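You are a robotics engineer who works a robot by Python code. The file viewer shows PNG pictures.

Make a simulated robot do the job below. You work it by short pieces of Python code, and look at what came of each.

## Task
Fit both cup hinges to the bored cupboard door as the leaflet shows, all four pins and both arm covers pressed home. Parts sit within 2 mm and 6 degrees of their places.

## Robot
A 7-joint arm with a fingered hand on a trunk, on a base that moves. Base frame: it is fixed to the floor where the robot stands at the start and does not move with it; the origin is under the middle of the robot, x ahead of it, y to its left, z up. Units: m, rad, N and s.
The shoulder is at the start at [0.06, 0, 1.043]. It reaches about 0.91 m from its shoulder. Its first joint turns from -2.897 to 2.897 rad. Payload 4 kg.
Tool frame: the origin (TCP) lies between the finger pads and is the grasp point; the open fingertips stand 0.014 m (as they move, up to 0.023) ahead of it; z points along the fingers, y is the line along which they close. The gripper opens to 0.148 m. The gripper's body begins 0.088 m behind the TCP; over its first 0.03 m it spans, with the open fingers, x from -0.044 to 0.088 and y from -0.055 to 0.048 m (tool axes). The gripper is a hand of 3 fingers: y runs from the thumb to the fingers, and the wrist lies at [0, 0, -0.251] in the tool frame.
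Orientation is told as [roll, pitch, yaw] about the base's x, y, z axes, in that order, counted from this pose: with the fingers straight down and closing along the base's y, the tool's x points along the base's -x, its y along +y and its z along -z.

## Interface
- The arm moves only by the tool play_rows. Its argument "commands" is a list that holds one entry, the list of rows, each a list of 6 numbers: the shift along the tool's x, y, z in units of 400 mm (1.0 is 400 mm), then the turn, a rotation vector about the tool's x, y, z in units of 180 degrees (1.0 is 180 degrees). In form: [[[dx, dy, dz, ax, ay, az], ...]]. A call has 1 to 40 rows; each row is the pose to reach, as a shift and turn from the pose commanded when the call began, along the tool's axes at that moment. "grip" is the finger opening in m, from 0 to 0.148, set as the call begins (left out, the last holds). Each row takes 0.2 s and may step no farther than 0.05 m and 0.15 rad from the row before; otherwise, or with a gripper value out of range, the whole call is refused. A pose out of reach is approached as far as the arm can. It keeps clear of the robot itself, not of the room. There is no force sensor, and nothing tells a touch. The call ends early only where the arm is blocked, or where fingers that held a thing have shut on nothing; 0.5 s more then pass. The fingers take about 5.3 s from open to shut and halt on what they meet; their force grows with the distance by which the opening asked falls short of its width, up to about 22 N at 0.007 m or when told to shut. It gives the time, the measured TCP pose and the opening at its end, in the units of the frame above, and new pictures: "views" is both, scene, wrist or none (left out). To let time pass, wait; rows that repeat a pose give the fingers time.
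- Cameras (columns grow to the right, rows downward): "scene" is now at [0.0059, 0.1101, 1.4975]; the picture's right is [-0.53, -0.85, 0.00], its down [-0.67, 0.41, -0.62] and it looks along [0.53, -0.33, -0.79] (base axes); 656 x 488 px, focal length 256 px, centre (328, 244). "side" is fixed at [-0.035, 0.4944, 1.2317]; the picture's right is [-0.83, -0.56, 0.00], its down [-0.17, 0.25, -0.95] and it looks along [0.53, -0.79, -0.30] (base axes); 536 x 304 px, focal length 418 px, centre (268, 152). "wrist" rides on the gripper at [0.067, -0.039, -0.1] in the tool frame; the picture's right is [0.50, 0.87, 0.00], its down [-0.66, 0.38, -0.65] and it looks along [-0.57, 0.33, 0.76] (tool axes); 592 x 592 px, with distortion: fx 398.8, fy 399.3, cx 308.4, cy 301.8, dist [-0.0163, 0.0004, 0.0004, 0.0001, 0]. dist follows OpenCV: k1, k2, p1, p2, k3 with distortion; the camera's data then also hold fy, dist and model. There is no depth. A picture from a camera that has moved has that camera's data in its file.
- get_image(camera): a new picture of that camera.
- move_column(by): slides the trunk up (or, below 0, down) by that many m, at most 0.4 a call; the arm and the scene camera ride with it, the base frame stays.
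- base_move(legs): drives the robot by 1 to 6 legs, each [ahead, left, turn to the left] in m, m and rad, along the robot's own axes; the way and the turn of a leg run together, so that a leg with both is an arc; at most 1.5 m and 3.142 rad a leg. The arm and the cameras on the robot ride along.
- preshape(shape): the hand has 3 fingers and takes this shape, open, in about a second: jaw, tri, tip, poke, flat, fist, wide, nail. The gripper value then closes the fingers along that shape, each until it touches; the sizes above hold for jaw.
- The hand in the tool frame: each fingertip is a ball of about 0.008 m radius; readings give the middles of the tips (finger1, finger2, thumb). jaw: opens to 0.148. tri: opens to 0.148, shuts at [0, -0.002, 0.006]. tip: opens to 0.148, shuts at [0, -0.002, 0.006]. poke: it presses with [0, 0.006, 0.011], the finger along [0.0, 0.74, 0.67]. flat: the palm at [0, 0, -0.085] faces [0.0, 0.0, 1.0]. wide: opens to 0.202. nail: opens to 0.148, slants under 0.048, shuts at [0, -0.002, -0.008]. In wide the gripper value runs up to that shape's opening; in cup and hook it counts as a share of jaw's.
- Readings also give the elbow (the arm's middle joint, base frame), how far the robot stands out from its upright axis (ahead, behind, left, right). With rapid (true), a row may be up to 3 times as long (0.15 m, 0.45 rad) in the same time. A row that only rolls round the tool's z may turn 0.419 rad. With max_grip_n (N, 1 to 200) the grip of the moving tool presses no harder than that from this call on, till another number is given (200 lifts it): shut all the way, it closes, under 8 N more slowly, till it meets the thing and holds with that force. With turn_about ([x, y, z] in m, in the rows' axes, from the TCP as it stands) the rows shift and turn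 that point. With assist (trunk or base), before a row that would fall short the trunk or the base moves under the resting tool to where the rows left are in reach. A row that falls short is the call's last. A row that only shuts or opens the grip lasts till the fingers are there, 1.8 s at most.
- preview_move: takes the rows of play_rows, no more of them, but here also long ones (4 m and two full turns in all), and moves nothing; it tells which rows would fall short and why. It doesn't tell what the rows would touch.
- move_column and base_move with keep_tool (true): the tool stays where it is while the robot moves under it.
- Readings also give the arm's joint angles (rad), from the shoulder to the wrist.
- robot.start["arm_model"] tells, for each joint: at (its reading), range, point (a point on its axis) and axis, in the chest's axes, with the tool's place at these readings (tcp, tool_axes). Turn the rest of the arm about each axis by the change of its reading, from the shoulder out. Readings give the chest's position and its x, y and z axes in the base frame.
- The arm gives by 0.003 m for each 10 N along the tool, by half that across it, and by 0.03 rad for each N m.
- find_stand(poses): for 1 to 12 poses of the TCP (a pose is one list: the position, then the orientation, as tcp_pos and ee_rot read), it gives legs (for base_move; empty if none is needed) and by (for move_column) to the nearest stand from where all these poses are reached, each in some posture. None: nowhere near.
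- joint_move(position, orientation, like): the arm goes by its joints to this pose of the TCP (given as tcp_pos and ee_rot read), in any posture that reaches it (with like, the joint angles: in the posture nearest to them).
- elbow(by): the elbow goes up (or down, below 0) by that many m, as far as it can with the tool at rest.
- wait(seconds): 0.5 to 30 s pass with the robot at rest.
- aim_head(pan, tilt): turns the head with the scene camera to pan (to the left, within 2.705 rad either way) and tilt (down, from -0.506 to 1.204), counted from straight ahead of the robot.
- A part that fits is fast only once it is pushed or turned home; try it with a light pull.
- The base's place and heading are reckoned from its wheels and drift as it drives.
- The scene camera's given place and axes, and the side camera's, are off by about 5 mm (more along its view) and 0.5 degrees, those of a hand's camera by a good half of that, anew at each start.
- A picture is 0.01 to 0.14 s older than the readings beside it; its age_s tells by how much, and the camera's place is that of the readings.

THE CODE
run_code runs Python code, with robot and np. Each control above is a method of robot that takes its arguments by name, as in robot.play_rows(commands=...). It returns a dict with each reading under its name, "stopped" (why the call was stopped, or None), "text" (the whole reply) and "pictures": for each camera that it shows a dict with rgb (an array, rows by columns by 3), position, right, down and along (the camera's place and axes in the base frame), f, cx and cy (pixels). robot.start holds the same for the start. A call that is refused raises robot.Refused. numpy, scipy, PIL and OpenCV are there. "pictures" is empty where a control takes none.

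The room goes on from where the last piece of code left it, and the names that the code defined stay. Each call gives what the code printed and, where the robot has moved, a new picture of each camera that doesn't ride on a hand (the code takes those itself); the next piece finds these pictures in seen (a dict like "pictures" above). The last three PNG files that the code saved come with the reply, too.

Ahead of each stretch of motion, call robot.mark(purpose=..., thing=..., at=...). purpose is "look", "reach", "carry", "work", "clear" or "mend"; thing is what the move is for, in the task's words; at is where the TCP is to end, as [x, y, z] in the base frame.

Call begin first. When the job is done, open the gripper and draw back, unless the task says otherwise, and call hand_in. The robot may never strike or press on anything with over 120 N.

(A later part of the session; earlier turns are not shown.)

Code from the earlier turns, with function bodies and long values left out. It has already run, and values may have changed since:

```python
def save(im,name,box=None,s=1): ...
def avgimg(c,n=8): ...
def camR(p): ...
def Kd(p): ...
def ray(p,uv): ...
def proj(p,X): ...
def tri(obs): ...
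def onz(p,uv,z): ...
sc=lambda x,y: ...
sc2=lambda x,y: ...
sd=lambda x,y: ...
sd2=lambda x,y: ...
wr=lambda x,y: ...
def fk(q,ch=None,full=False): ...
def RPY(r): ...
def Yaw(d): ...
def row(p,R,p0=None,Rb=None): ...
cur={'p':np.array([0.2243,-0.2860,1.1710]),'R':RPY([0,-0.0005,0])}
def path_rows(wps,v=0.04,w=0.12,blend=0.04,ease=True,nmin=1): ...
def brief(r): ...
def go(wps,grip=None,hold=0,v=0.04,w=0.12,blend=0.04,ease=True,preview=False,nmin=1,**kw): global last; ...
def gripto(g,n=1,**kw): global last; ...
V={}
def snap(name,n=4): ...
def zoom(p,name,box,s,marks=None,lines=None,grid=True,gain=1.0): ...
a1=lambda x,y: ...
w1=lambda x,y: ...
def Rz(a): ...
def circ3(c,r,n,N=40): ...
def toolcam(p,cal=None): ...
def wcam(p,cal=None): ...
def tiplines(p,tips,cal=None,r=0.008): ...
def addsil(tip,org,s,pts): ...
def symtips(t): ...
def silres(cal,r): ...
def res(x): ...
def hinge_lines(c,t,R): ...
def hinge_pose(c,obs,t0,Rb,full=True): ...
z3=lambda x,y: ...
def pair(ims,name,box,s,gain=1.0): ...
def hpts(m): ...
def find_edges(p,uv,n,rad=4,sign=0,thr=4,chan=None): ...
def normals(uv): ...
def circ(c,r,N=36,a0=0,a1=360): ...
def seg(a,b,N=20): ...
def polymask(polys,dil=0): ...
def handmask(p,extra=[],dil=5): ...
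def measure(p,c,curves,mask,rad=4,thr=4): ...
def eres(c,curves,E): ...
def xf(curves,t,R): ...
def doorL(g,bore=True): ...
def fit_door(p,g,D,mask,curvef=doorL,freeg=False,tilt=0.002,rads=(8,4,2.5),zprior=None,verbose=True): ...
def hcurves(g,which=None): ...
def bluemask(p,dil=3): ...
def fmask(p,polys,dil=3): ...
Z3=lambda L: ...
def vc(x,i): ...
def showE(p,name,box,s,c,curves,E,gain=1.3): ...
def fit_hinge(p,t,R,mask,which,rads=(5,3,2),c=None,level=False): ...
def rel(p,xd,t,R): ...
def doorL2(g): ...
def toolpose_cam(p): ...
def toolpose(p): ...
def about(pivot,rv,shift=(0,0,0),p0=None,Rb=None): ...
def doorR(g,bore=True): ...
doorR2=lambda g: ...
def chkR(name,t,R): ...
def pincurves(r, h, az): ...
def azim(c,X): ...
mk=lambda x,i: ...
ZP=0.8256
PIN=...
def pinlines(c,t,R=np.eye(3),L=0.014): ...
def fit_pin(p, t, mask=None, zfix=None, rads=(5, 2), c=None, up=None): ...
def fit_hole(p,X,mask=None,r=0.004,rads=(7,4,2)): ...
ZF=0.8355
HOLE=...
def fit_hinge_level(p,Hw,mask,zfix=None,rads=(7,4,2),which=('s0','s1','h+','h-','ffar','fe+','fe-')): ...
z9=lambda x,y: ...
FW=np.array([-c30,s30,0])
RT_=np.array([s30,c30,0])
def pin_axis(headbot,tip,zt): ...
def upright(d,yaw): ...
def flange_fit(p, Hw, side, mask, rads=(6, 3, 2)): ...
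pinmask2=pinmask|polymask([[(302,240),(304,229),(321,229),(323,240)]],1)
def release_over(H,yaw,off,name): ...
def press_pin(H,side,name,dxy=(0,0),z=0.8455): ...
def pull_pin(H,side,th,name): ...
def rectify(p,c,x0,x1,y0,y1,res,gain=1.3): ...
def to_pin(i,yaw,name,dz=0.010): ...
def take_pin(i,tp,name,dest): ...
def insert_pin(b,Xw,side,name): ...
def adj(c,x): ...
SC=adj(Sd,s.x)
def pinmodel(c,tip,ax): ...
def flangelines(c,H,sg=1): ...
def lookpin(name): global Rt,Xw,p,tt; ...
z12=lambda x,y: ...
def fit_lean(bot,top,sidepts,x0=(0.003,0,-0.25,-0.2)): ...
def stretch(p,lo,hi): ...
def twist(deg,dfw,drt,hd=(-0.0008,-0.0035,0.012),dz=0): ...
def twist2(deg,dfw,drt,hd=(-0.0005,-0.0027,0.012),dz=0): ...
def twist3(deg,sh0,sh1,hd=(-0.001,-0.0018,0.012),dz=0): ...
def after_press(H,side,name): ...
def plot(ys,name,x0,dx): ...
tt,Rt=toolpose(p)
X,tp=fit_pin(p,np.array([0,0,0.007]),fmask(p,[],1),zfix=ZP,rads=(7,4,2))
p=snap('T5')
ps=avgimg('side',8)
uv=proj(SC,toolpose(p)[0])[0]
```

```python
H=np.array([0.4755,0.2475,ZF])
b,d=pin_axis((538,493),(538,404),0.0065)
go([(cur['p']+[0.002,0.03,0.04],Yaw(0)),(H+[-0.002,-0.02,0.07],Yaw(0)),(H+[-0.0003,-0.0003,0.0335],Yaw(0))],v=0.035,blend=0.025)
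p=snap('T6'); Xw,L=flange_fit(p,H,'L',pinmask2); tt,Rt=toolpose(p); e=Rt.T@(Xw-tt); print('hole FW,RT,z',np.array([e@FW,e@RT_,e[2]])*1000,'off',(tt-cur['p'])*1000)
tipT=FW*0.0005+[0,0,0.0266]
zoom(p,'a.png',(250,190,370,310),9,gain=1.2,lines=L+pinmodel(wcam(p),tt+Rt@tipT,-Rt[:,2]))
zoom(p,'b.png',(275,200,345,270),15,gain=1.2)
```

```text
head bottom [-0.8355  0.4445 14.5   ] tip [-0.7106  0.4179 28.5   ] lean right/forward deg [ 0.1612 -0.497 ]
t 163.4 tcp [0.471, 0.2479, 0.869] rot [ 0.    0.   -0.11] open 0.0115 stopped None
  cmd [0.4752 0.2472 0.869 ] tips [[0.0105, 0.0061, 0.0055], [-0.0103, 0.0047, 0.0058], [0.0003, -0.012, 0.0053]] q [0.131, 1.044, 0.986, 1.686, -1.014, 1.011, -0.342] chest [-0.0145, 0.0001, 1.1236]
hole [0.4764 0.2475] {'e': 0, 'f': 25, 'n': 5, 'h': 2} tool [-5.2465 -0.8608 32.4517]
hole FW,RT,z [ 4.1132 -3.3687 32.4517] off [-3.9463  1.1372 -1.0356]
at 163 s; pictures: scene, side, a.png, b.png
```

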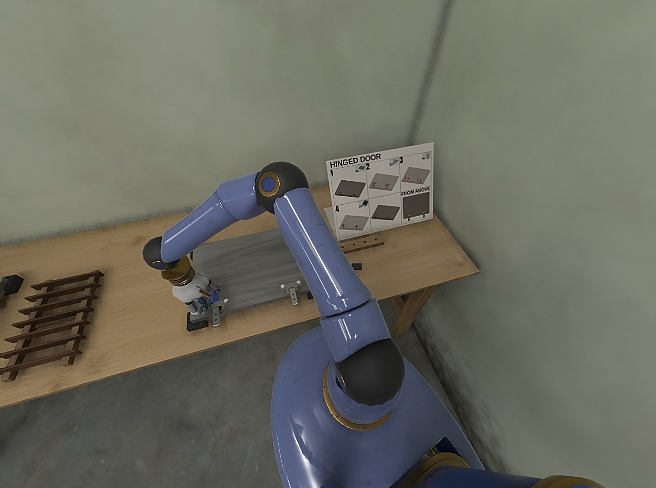

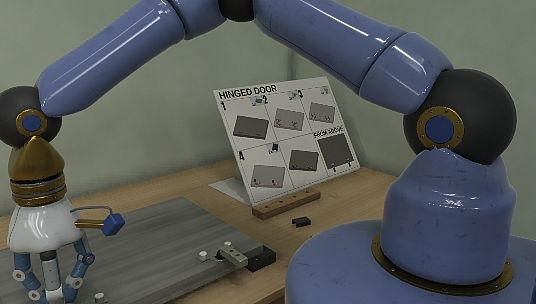

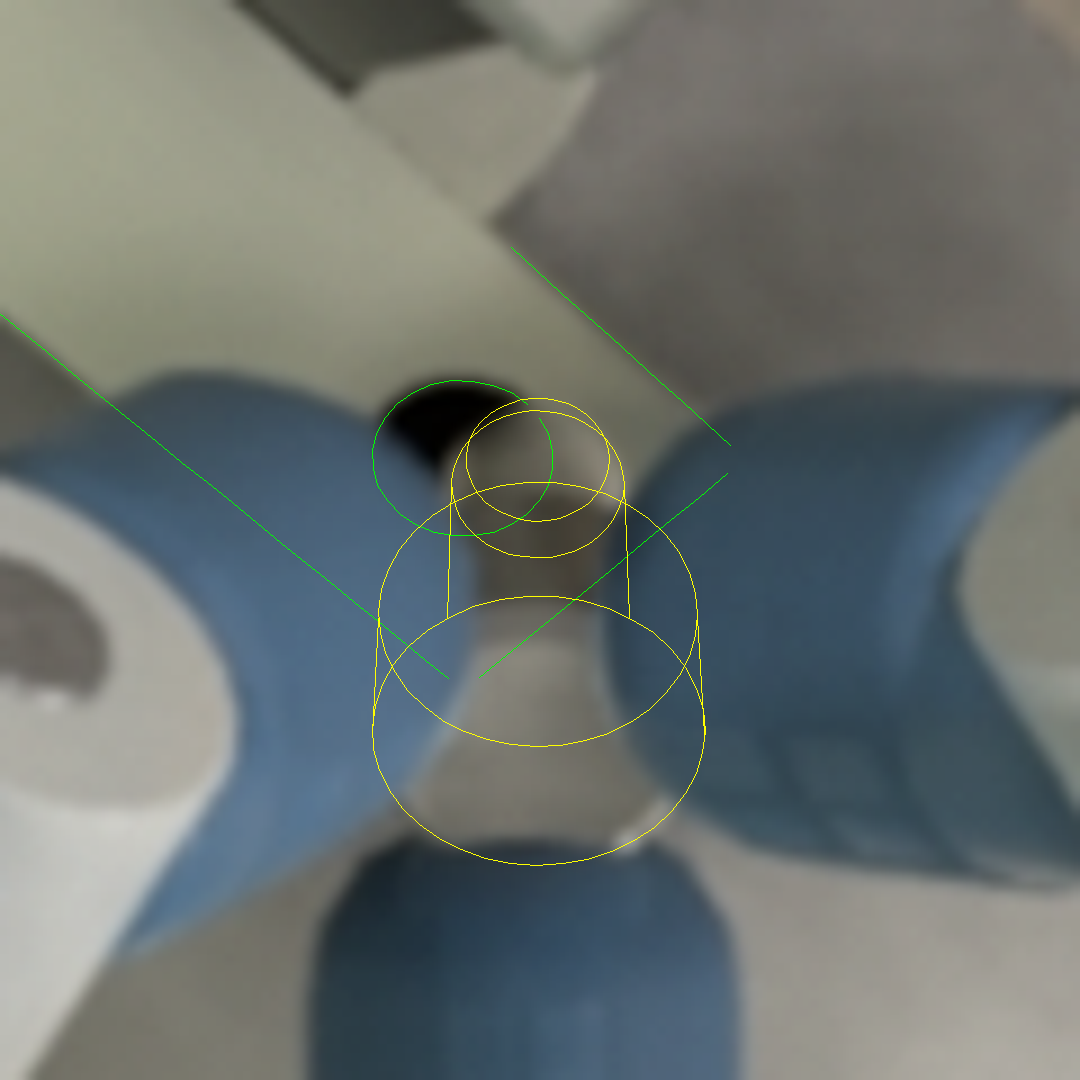

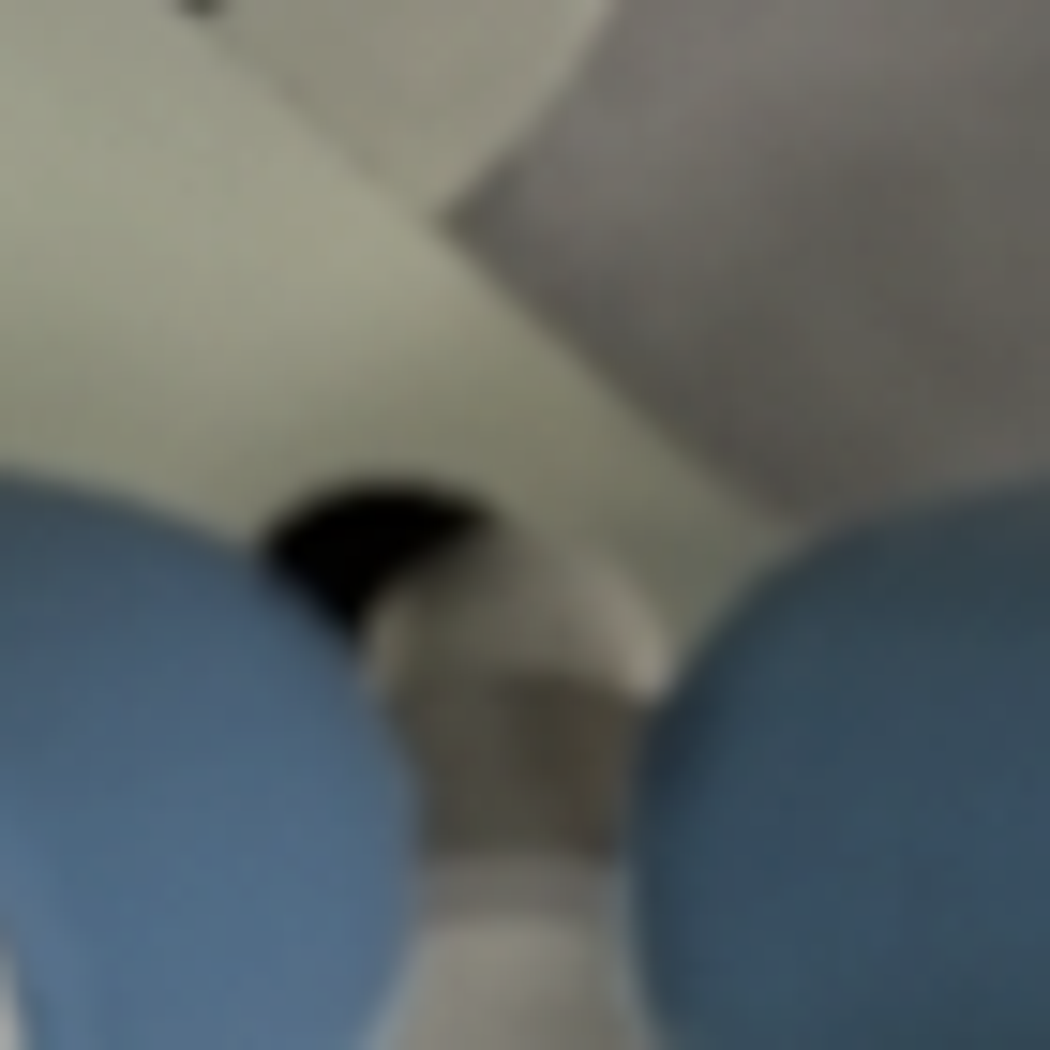

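```python
tipT=FW*0.0009-RT_*0.0001+[0,0,0.0266]
def look4(name):
    global p,tt,Rt,Xw,e
    p=snap(name); Xw,L=flange_fit(p,Xw,'L',pinmask2); tt,Rt=toolpose(p); e=Rt.T@(Xw-tt)-tipT; print('hole - tip FW,RT,z',np.array([e@FW,e@RT_,e[2]])*1000,'off',(tt-cur['p'])*1000)
    pa=avgimg('wrist',4)
    zoom(pa,'a.png',(250,190,370,310),9,gain=1.4,lines=L+pinmodel(wcam(p),tt+Rt@tipT,-Rt[:,2]))
    zoom(pa,'b.png',(275,200,345,270),15,gain=1.6,lines=[proj(wcam(p),circ(np.r_[(tt+Rt@tipT)[:2],ZF],0.0041,60))])
e=e-tipT
go([(cur['p']+cur['R']@np.r_[0.85*e[:2],e[2]-0.003],cur['R'])],v=0.003,ease=False)
look4('T7')
```

```text
t 164.1 tcp [0.4773, 0.2465, 0.8661] rot [ 0.11  0.   -0.11] open 0.0115 stopped None
  cmd [0.479  0.2462 0.8661] tips [[0.0105, 0.0061, 0.0055], [-0.0103, 0.0047, 0.0058], [0.0003, -0.012, 0.0053]] q [0.129, 1.054, 0.981, 1.667, -1.016, 1.012, -0.358] chest [-0.0144, 0.0001, 1.1236]
hole [0.476 0.248] {'e': 0, 'f': 27, 'n': 8, 'h': 9} tool [ 1.3661  0.4077 29.8411]
hole - tip FW,RT,z [-1.8792  1.1362  3.2411] off [-1.5919  1.3676 -0.8099]
at 164 s; pictures: scene, side, a.png, b.png
```

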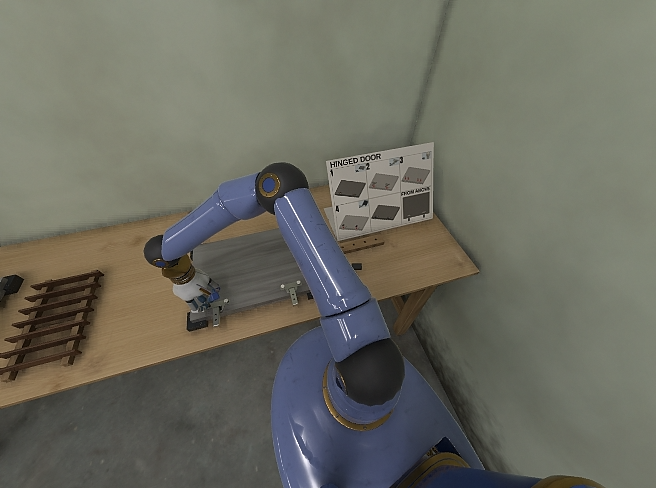

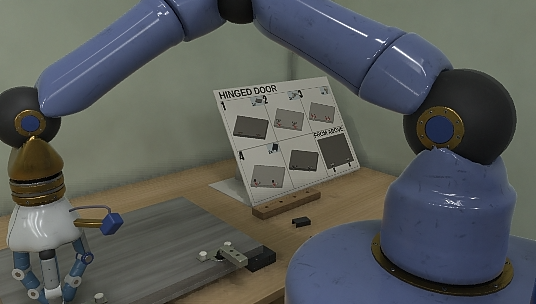

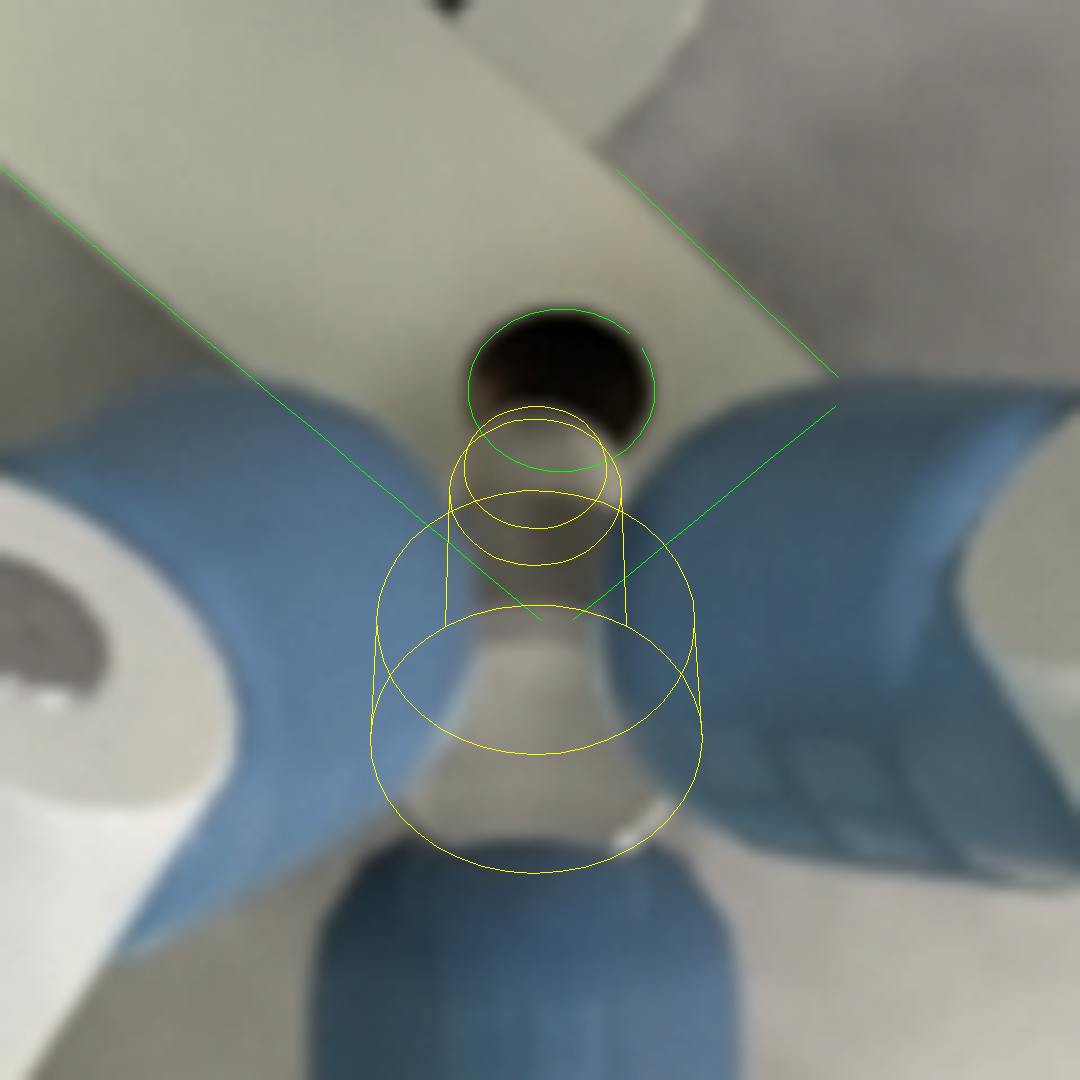

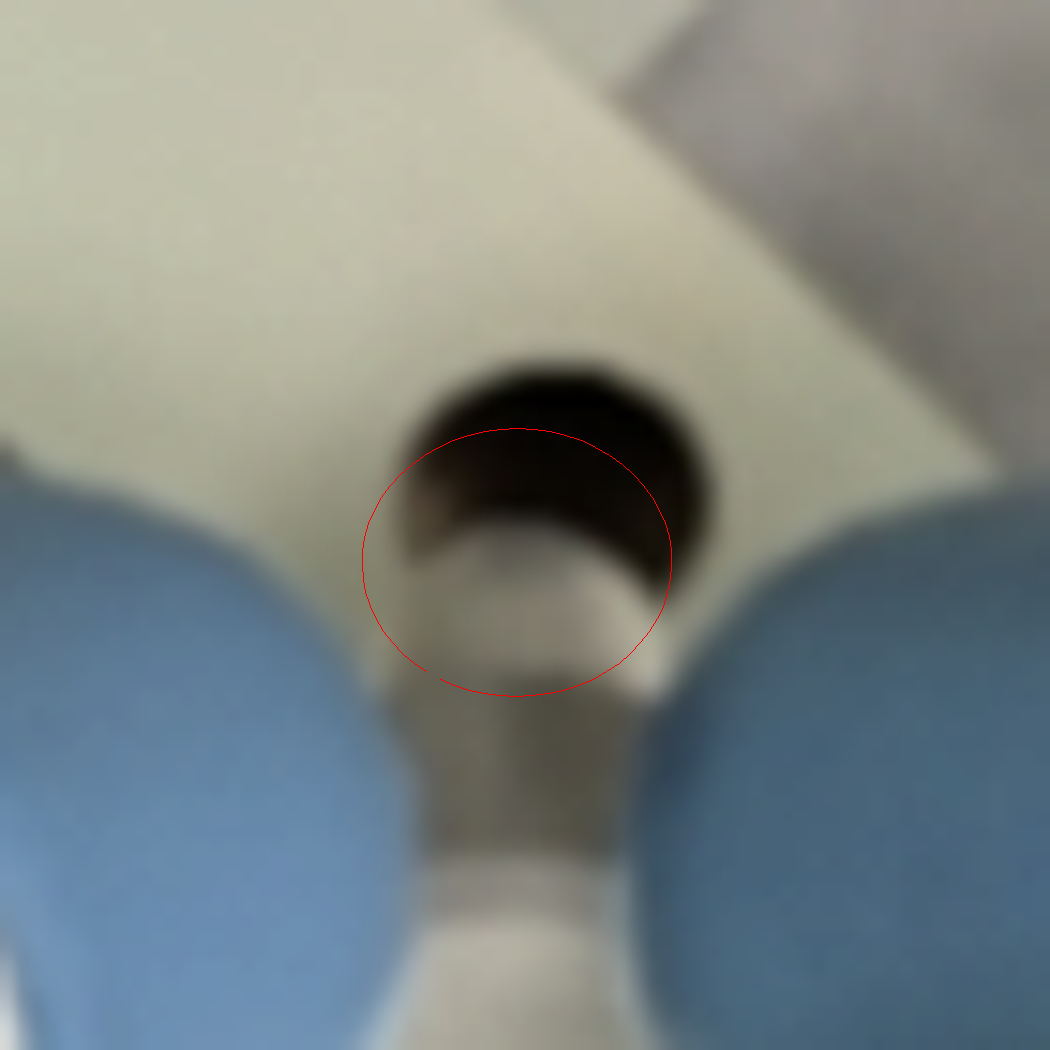

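```python
go([(cur['p']+cur['R']@np.r_[0.75*e[:2],0.0012],cur['R'])],v=0.003,ease=False)
look4('T8')
```

```text
t 164.6 tcp [0.477, 0.247, 0.8663] rot [ 0.11  0.   -0.11] open 0.0115 stopped None
  cmd [0.4773 0.2462 0.8649] tips [[0.0105, 0.0061, 0.0055], [-0.0103, 0.0047, 0.0058], [0.0003, -0.012, 0.0053]] q [0.129, 1.054, 0.979, 1.672, -1.018, 1.007, -0.353] chest [-0.0145, 0.0001, 1.1236]
hole [0.4757 0.2485] {'e': 0, 'f': 25, 'n': 7, 'h': 2} tool [ 0.3867  0.9174 29.0921]
hole - tip FW,RT,z [-0.7762  1.0879  2.4921] off [-1.2082  1.2778 -0.359 ]
at 165 s; pictures: scene, side, a.png, b.png
```

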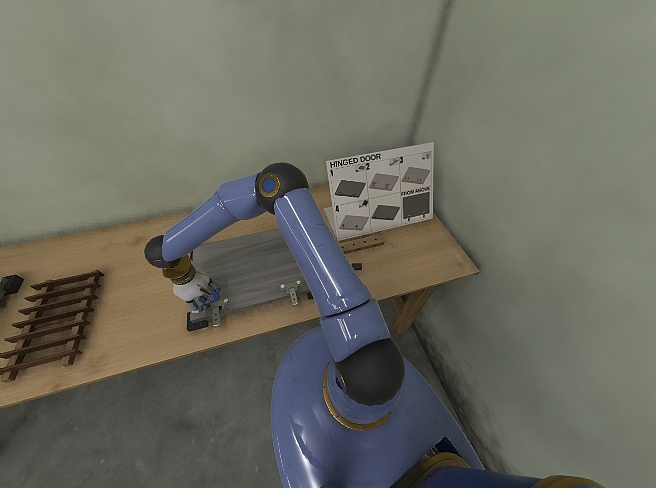

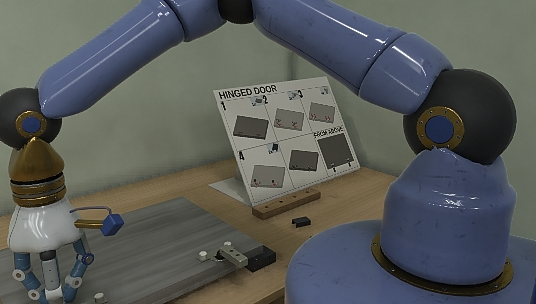

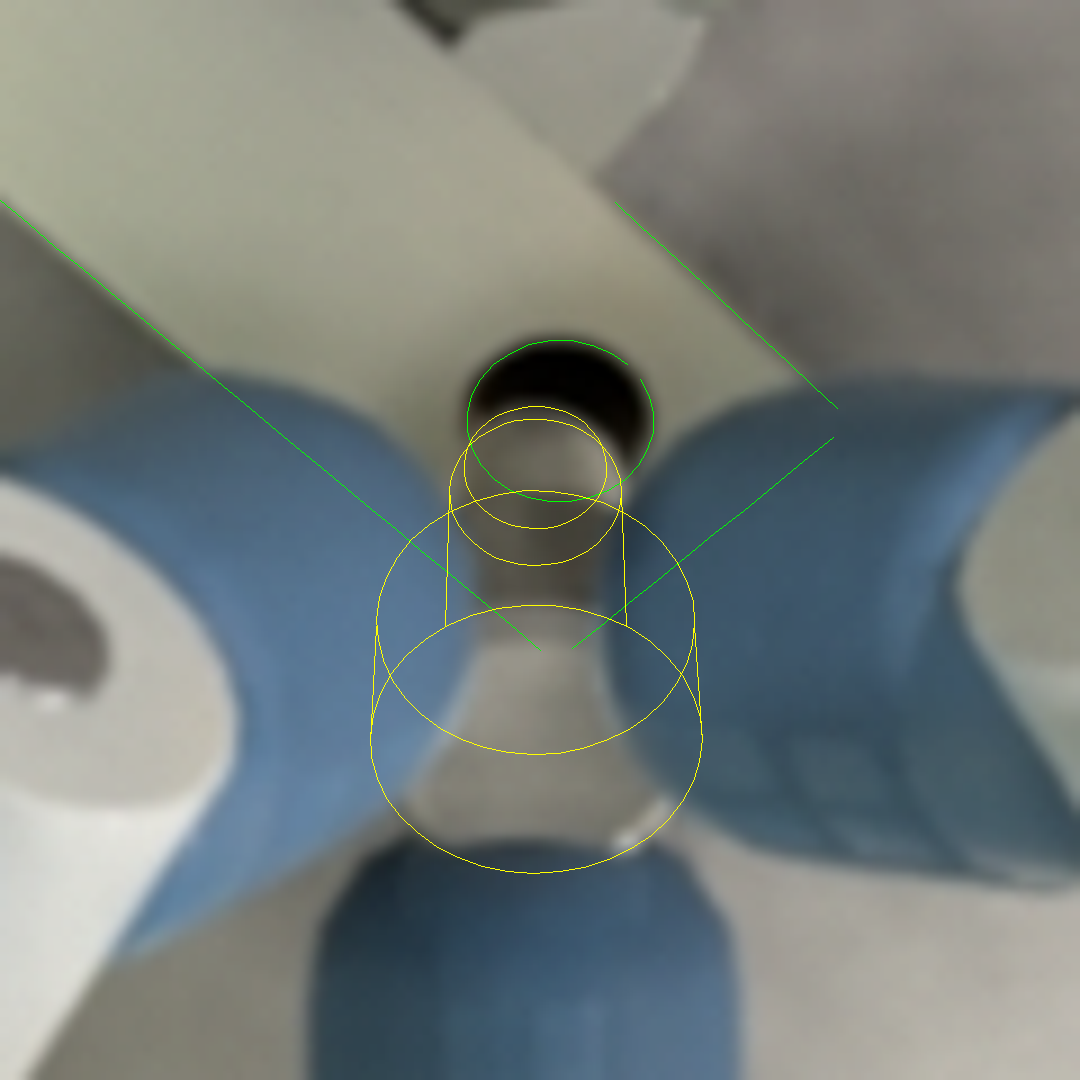

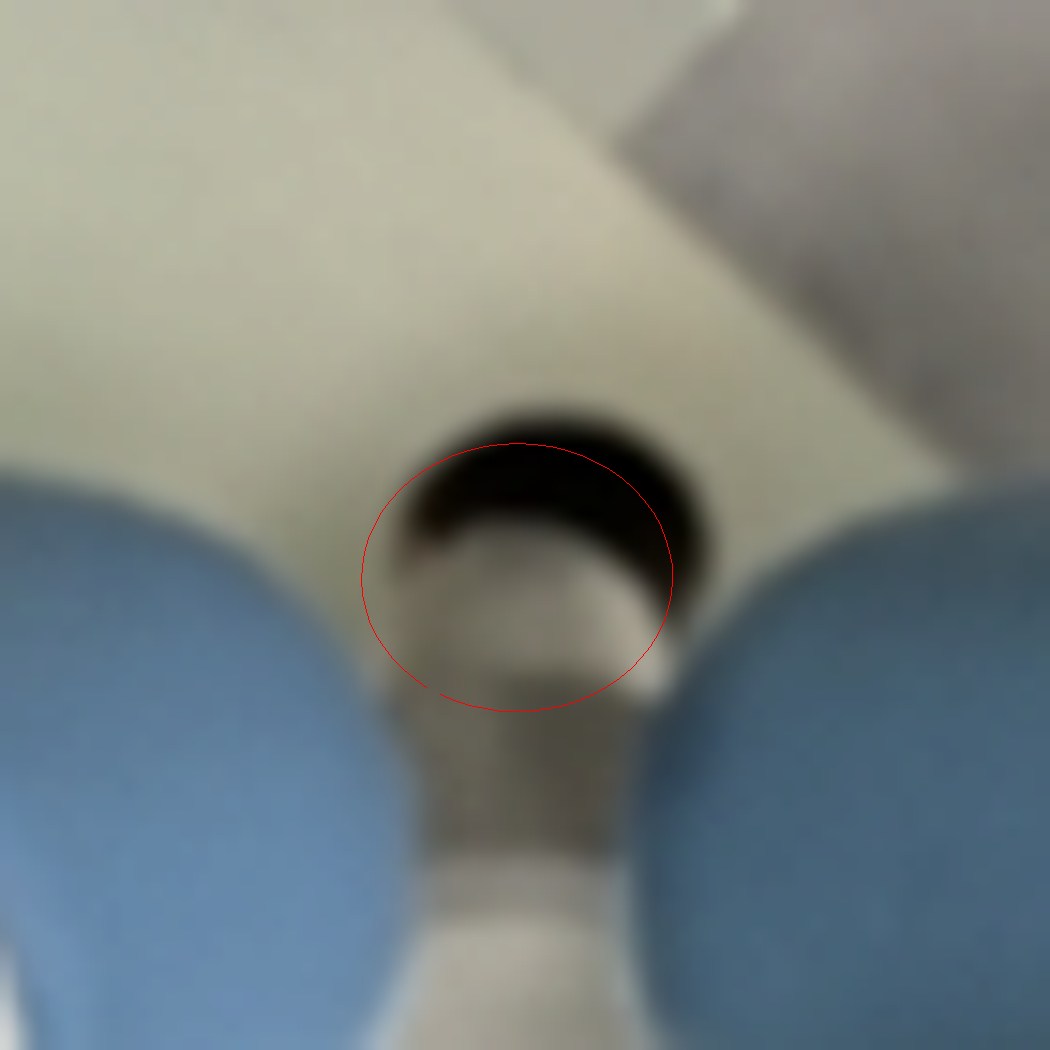

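```python
go([(cur['p']+cur['R']@(-FW*0.0008+RT_*0.0009+[0,0,0.0015]),cur['R'])],v=0.003,ease=False)
look4('T9')
```

```text
t 165.2 tcp [0.4766, 0.246, 0.864] rot [ 0.11  0.   -0.11] open 0.0115 stopped None
  cmd [0.4762 0.2466 0.8634] tips [[0.0105, 0.0061, 0.0055], [-0.0103, 0.0047, 0.0058], [0.0003, -0.012, 0.0053]] q [0.131, 1.054, 0.976, 1.676, -1.021, 1.004, -0.351] chest [-0.0145, 0.0001, 1.1236]
hole [0.5307 0.4436] {'e': 0, 'f': 0, 'n': 0, 'h': 0} tool [-54.3054 197.5738  27.9698]
hole - tip FW,RT,z [144.9168 144.0512   1.3698] off [-0.0205 -0.5332 -0.4651]
at 165 s; pictures: scene, side, a.png, b.png
```

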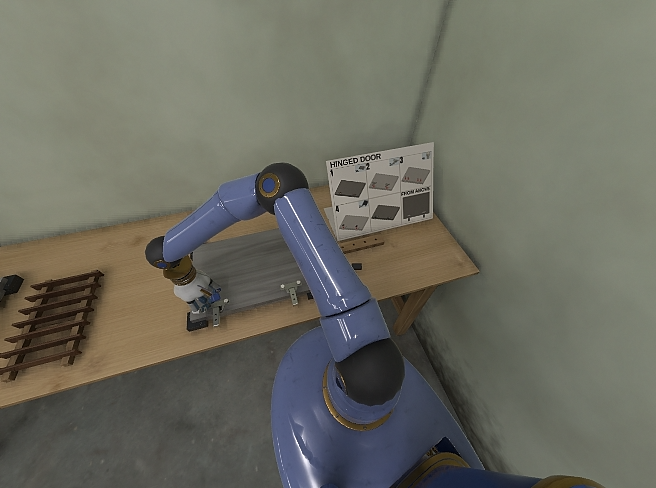

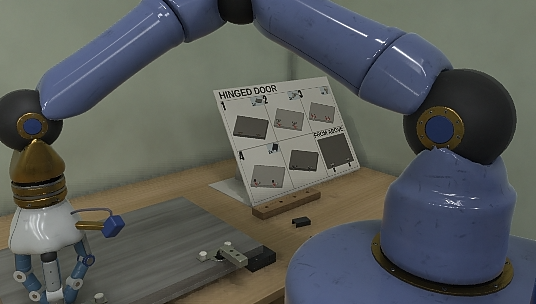

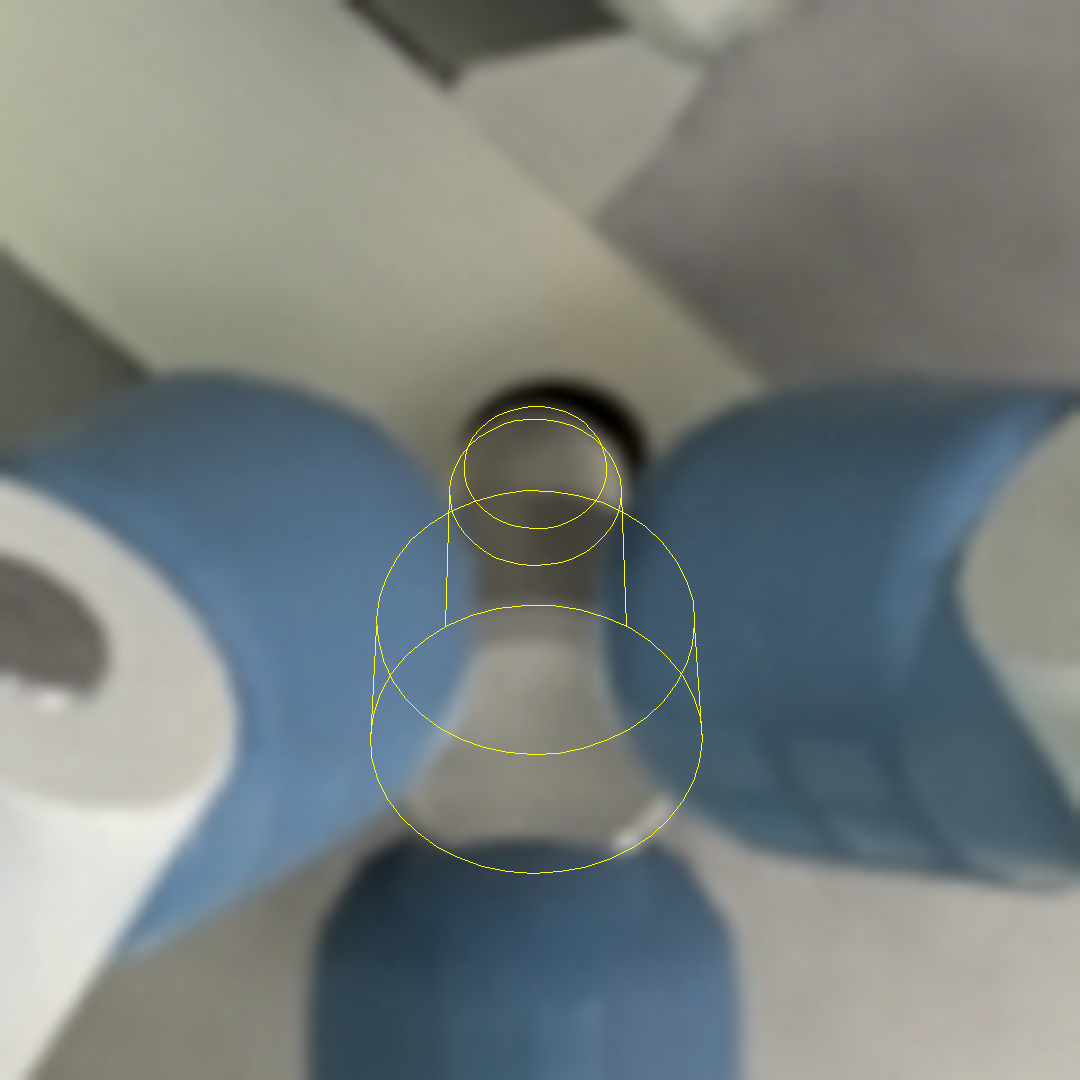

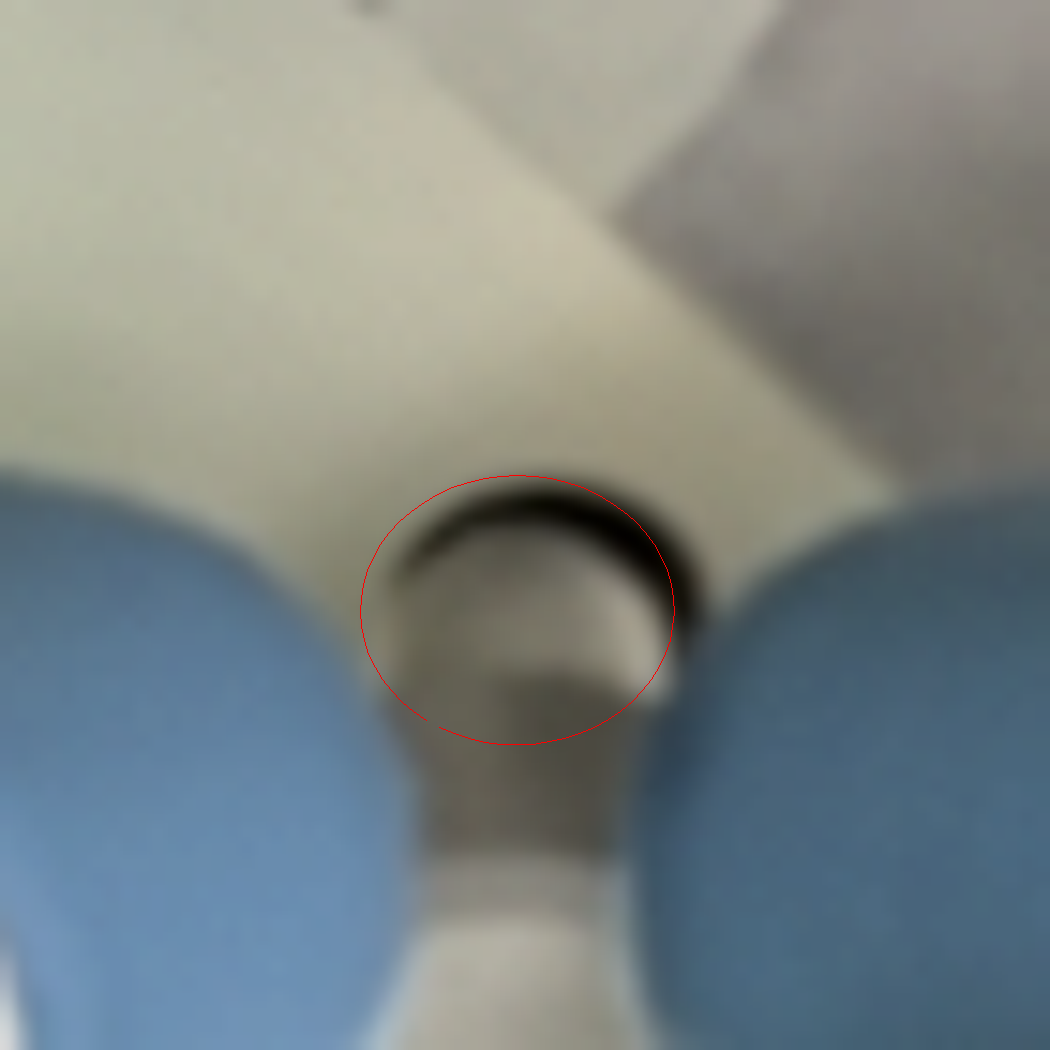

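```python
H=np.array([0.476,0.2476,ZF]); Xw=H.copy()
robot.mark(purpose="work",thing="pin into its hole",at=list(map(float,H+[0,0,0.020])))
go([(cur['p']+cur['R']@(RT_*0.0007+[0,0,0.0005]),cur['R']),(cur['p']+cur['R']@(RT_*0.0007+[0,0,0.0023]),cur['R'])],v=0.0009,ease=False,blend=0)
look4('T10')
```

```text
t 165.9 tcp [0.4768, 0.2461, 0.8626] rot [ 0.11  0.   -0.11] open 0.0115 stopped None
  cmd [0.4758 0.2472 0.8611] tips [[0.0105, 0.0061, 0.0055], [-0.0103, 0.0047, 0.0058], [0.0003, -0.012, 0.0053]] q [0.127, 1.058, 0.974, 1.676, -1.023, 1.002, -0.349] chest [-0.0145, -0.0, 1.1236]
hole [0.4448 0.1348] {'e': 0, 'f': 0, 'n': 0, 'h': 0} tool [  29.9308 -112.3202   25.5065]
hole - tip FW,RT,z [-82.9809 -82.2067  -1.0935] off [-0.8532 -0.2074  0.1147]
at 166 s; pictures: scene, side, a.png, b.png
```

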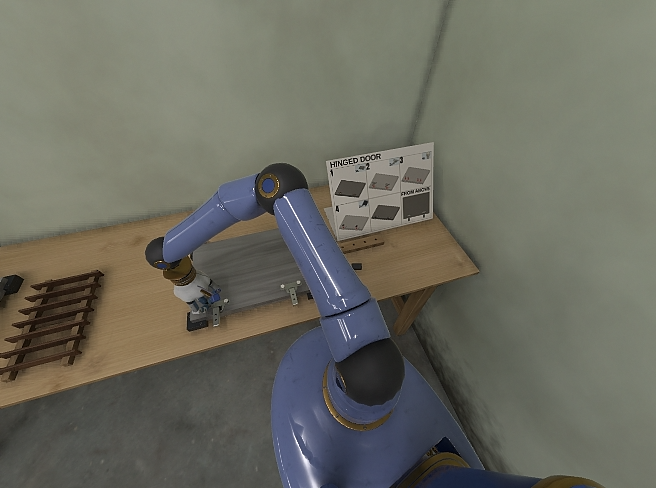

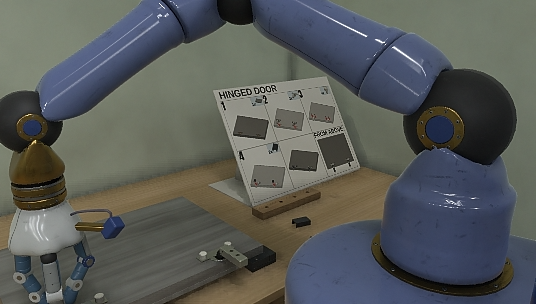

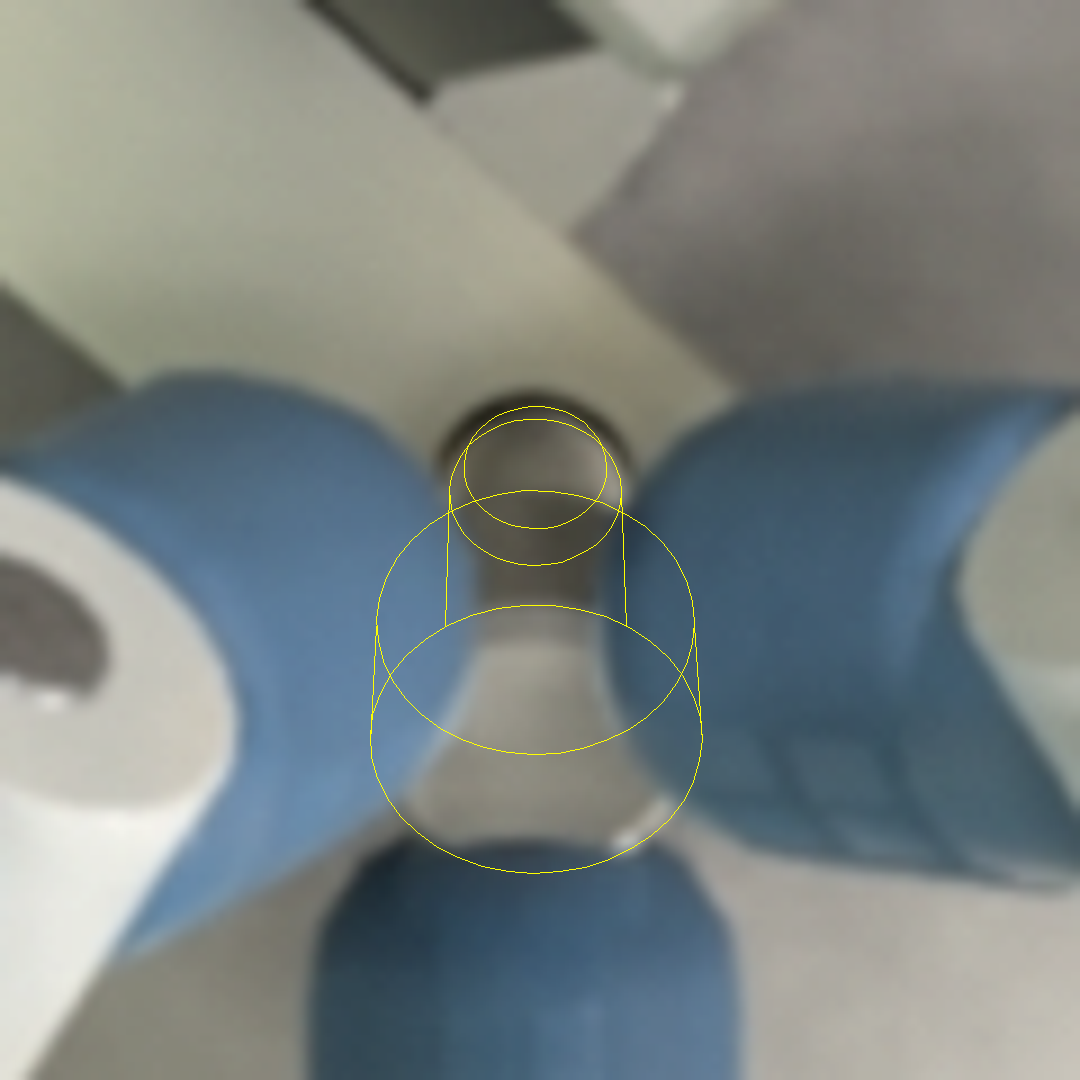

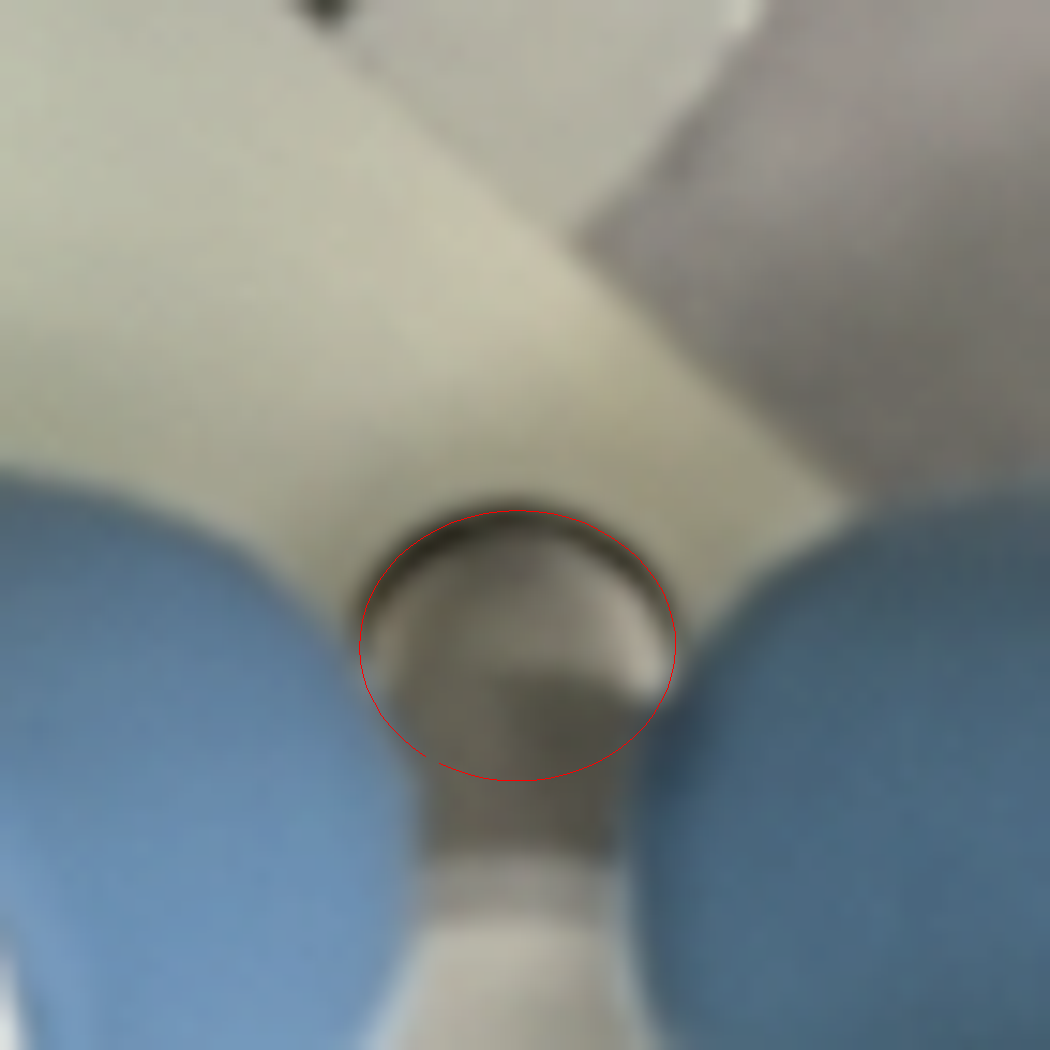

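```python
Xw=H.copy()
go([(cur['p']+cur['R']@(-FW*0.0002+[0,0,0.005]),cur['R'])],v=0.0017,ease=False,blend=0)
p=snap('T11'); tt,Rt=toolpose(p); print('tcp over flange',(tt[2]-ZF)*1000,'off',(tt-cur['p'])*1000, tt+Rt@tipT)
zoom(p,'a.png',(250,190,370,310),9,gain=1.4,lines=pinmodel(wcam(p),tt+Rt@tipT,-Rt[:,2]))
```

```text
t 166.8 tcp [0.4745, 0.2452, 0.8595] rot [ 0.11 -0.06 -0.11] open 0.0117 stopped None
  cmd [0.4756 0.2471 0.8561] tips [[0.0105, 0.0061, 0.0055], [-0.0098, 0.0051, 0.0048], [0.0003, -0.012, 0.0053]] q [0.126, 1.059, 0.967, 1.681, -1.028, 0.993, -0.342] chest [-0.0149, -0.0001, 1.1237]
tcp over flange 22.499063295511547 off [-1.0384 -0.9634  1.8507] [0.4754 0.2465 0.8314]
at 167 s; pictures: scene, side, a.png
```

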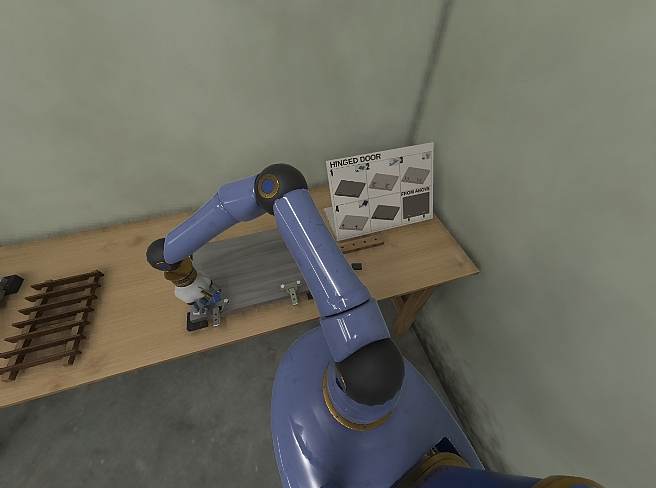

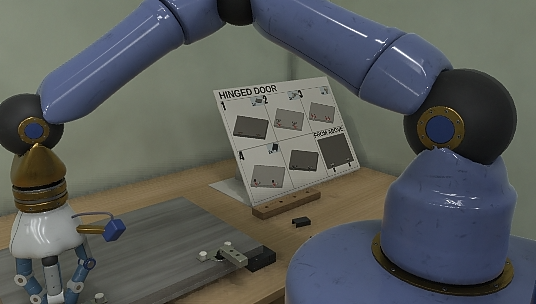

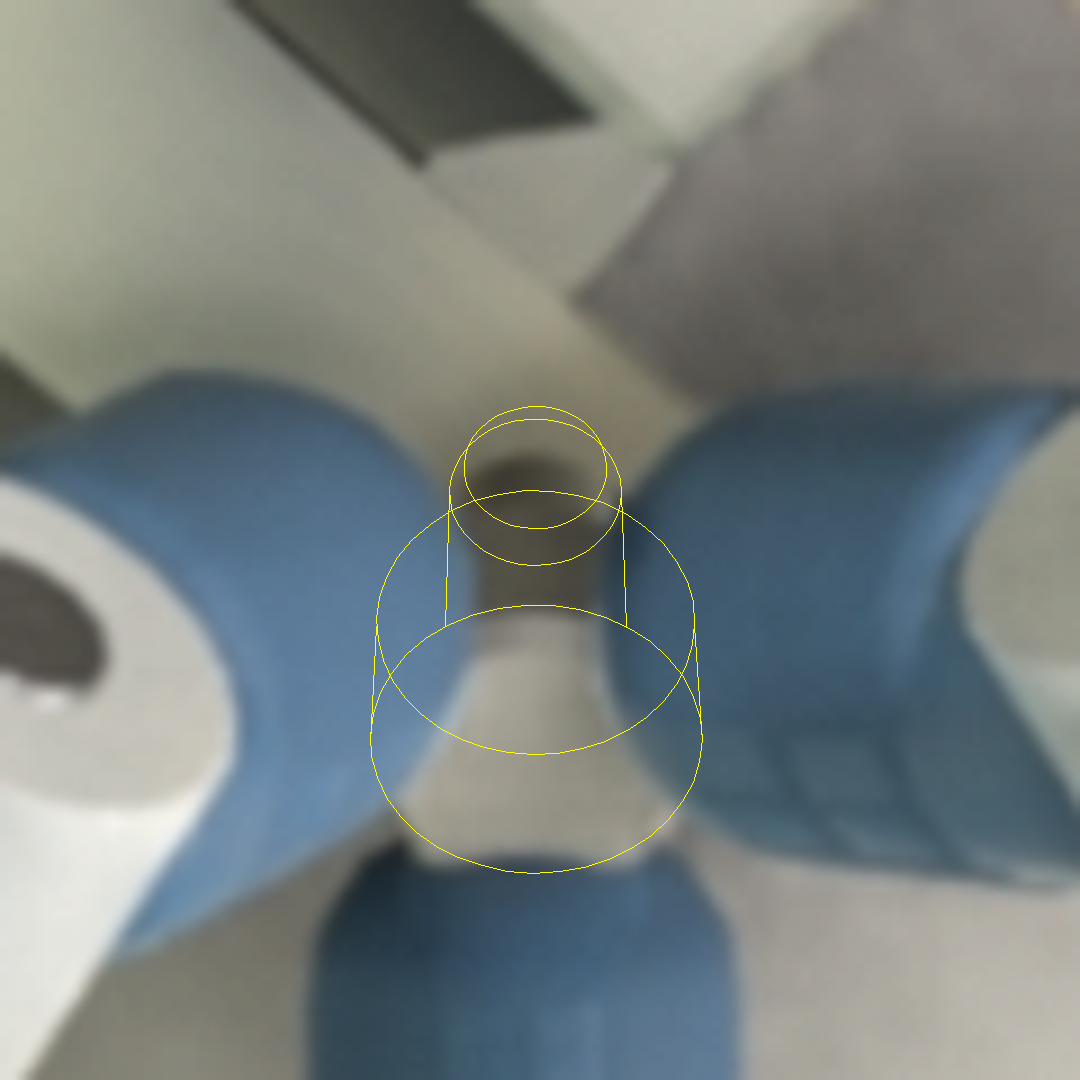

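```python
H=np.array([0.4757,0.2470,ZF])
X,tp=release_over(H,0,np.array([-0.0005,-0.0003]),'T12'); print(tp*1000)
```

```text
t 168.1 tcp [0.4759, 0.2478, 0.8594] rot [ 0.11  0.   -0.11] open 0.0265 stopped None
  cmd [0.4756 0.2471 0.8581] tips [[0.0169, 0.0094, 0.0044], [-0.0188, 0.0097, 0.0059], [-0.0001, -0.0202, 0.0056]] q [0.124, 1.061, 0.967, 1.676, -1.025, 0.995, -0.346] chest [-0.0145, 0.0001, 1.1236]
t 169.0 tcp [0.4771, 0.244, 0.8704] rot [ 0.11  0.   -0.11] open 0.0249 stopped None
  cmd [0.4762 0.2473 0.8695] tips [[0.0177, 0.01, 0.0056], [-0.0188, 0.0097, 0.0059], [-0.0005, -0.0211, 0.0056]] q [0.133, 1.042, 0.981, 1.676, -1.007, 1.011, -0.36] chest [-0.0145, 0.0001, 1.1236]
pin world [0.4727 0.2454 0.8591] tool [ 3.4852 -0.4034 10.1901] mad 1.14 {'top': 18, 'bot': 9}
[ 3.4852 -0.4034 10.1901]
at 169 s; pictures: scene, side, a.png
```

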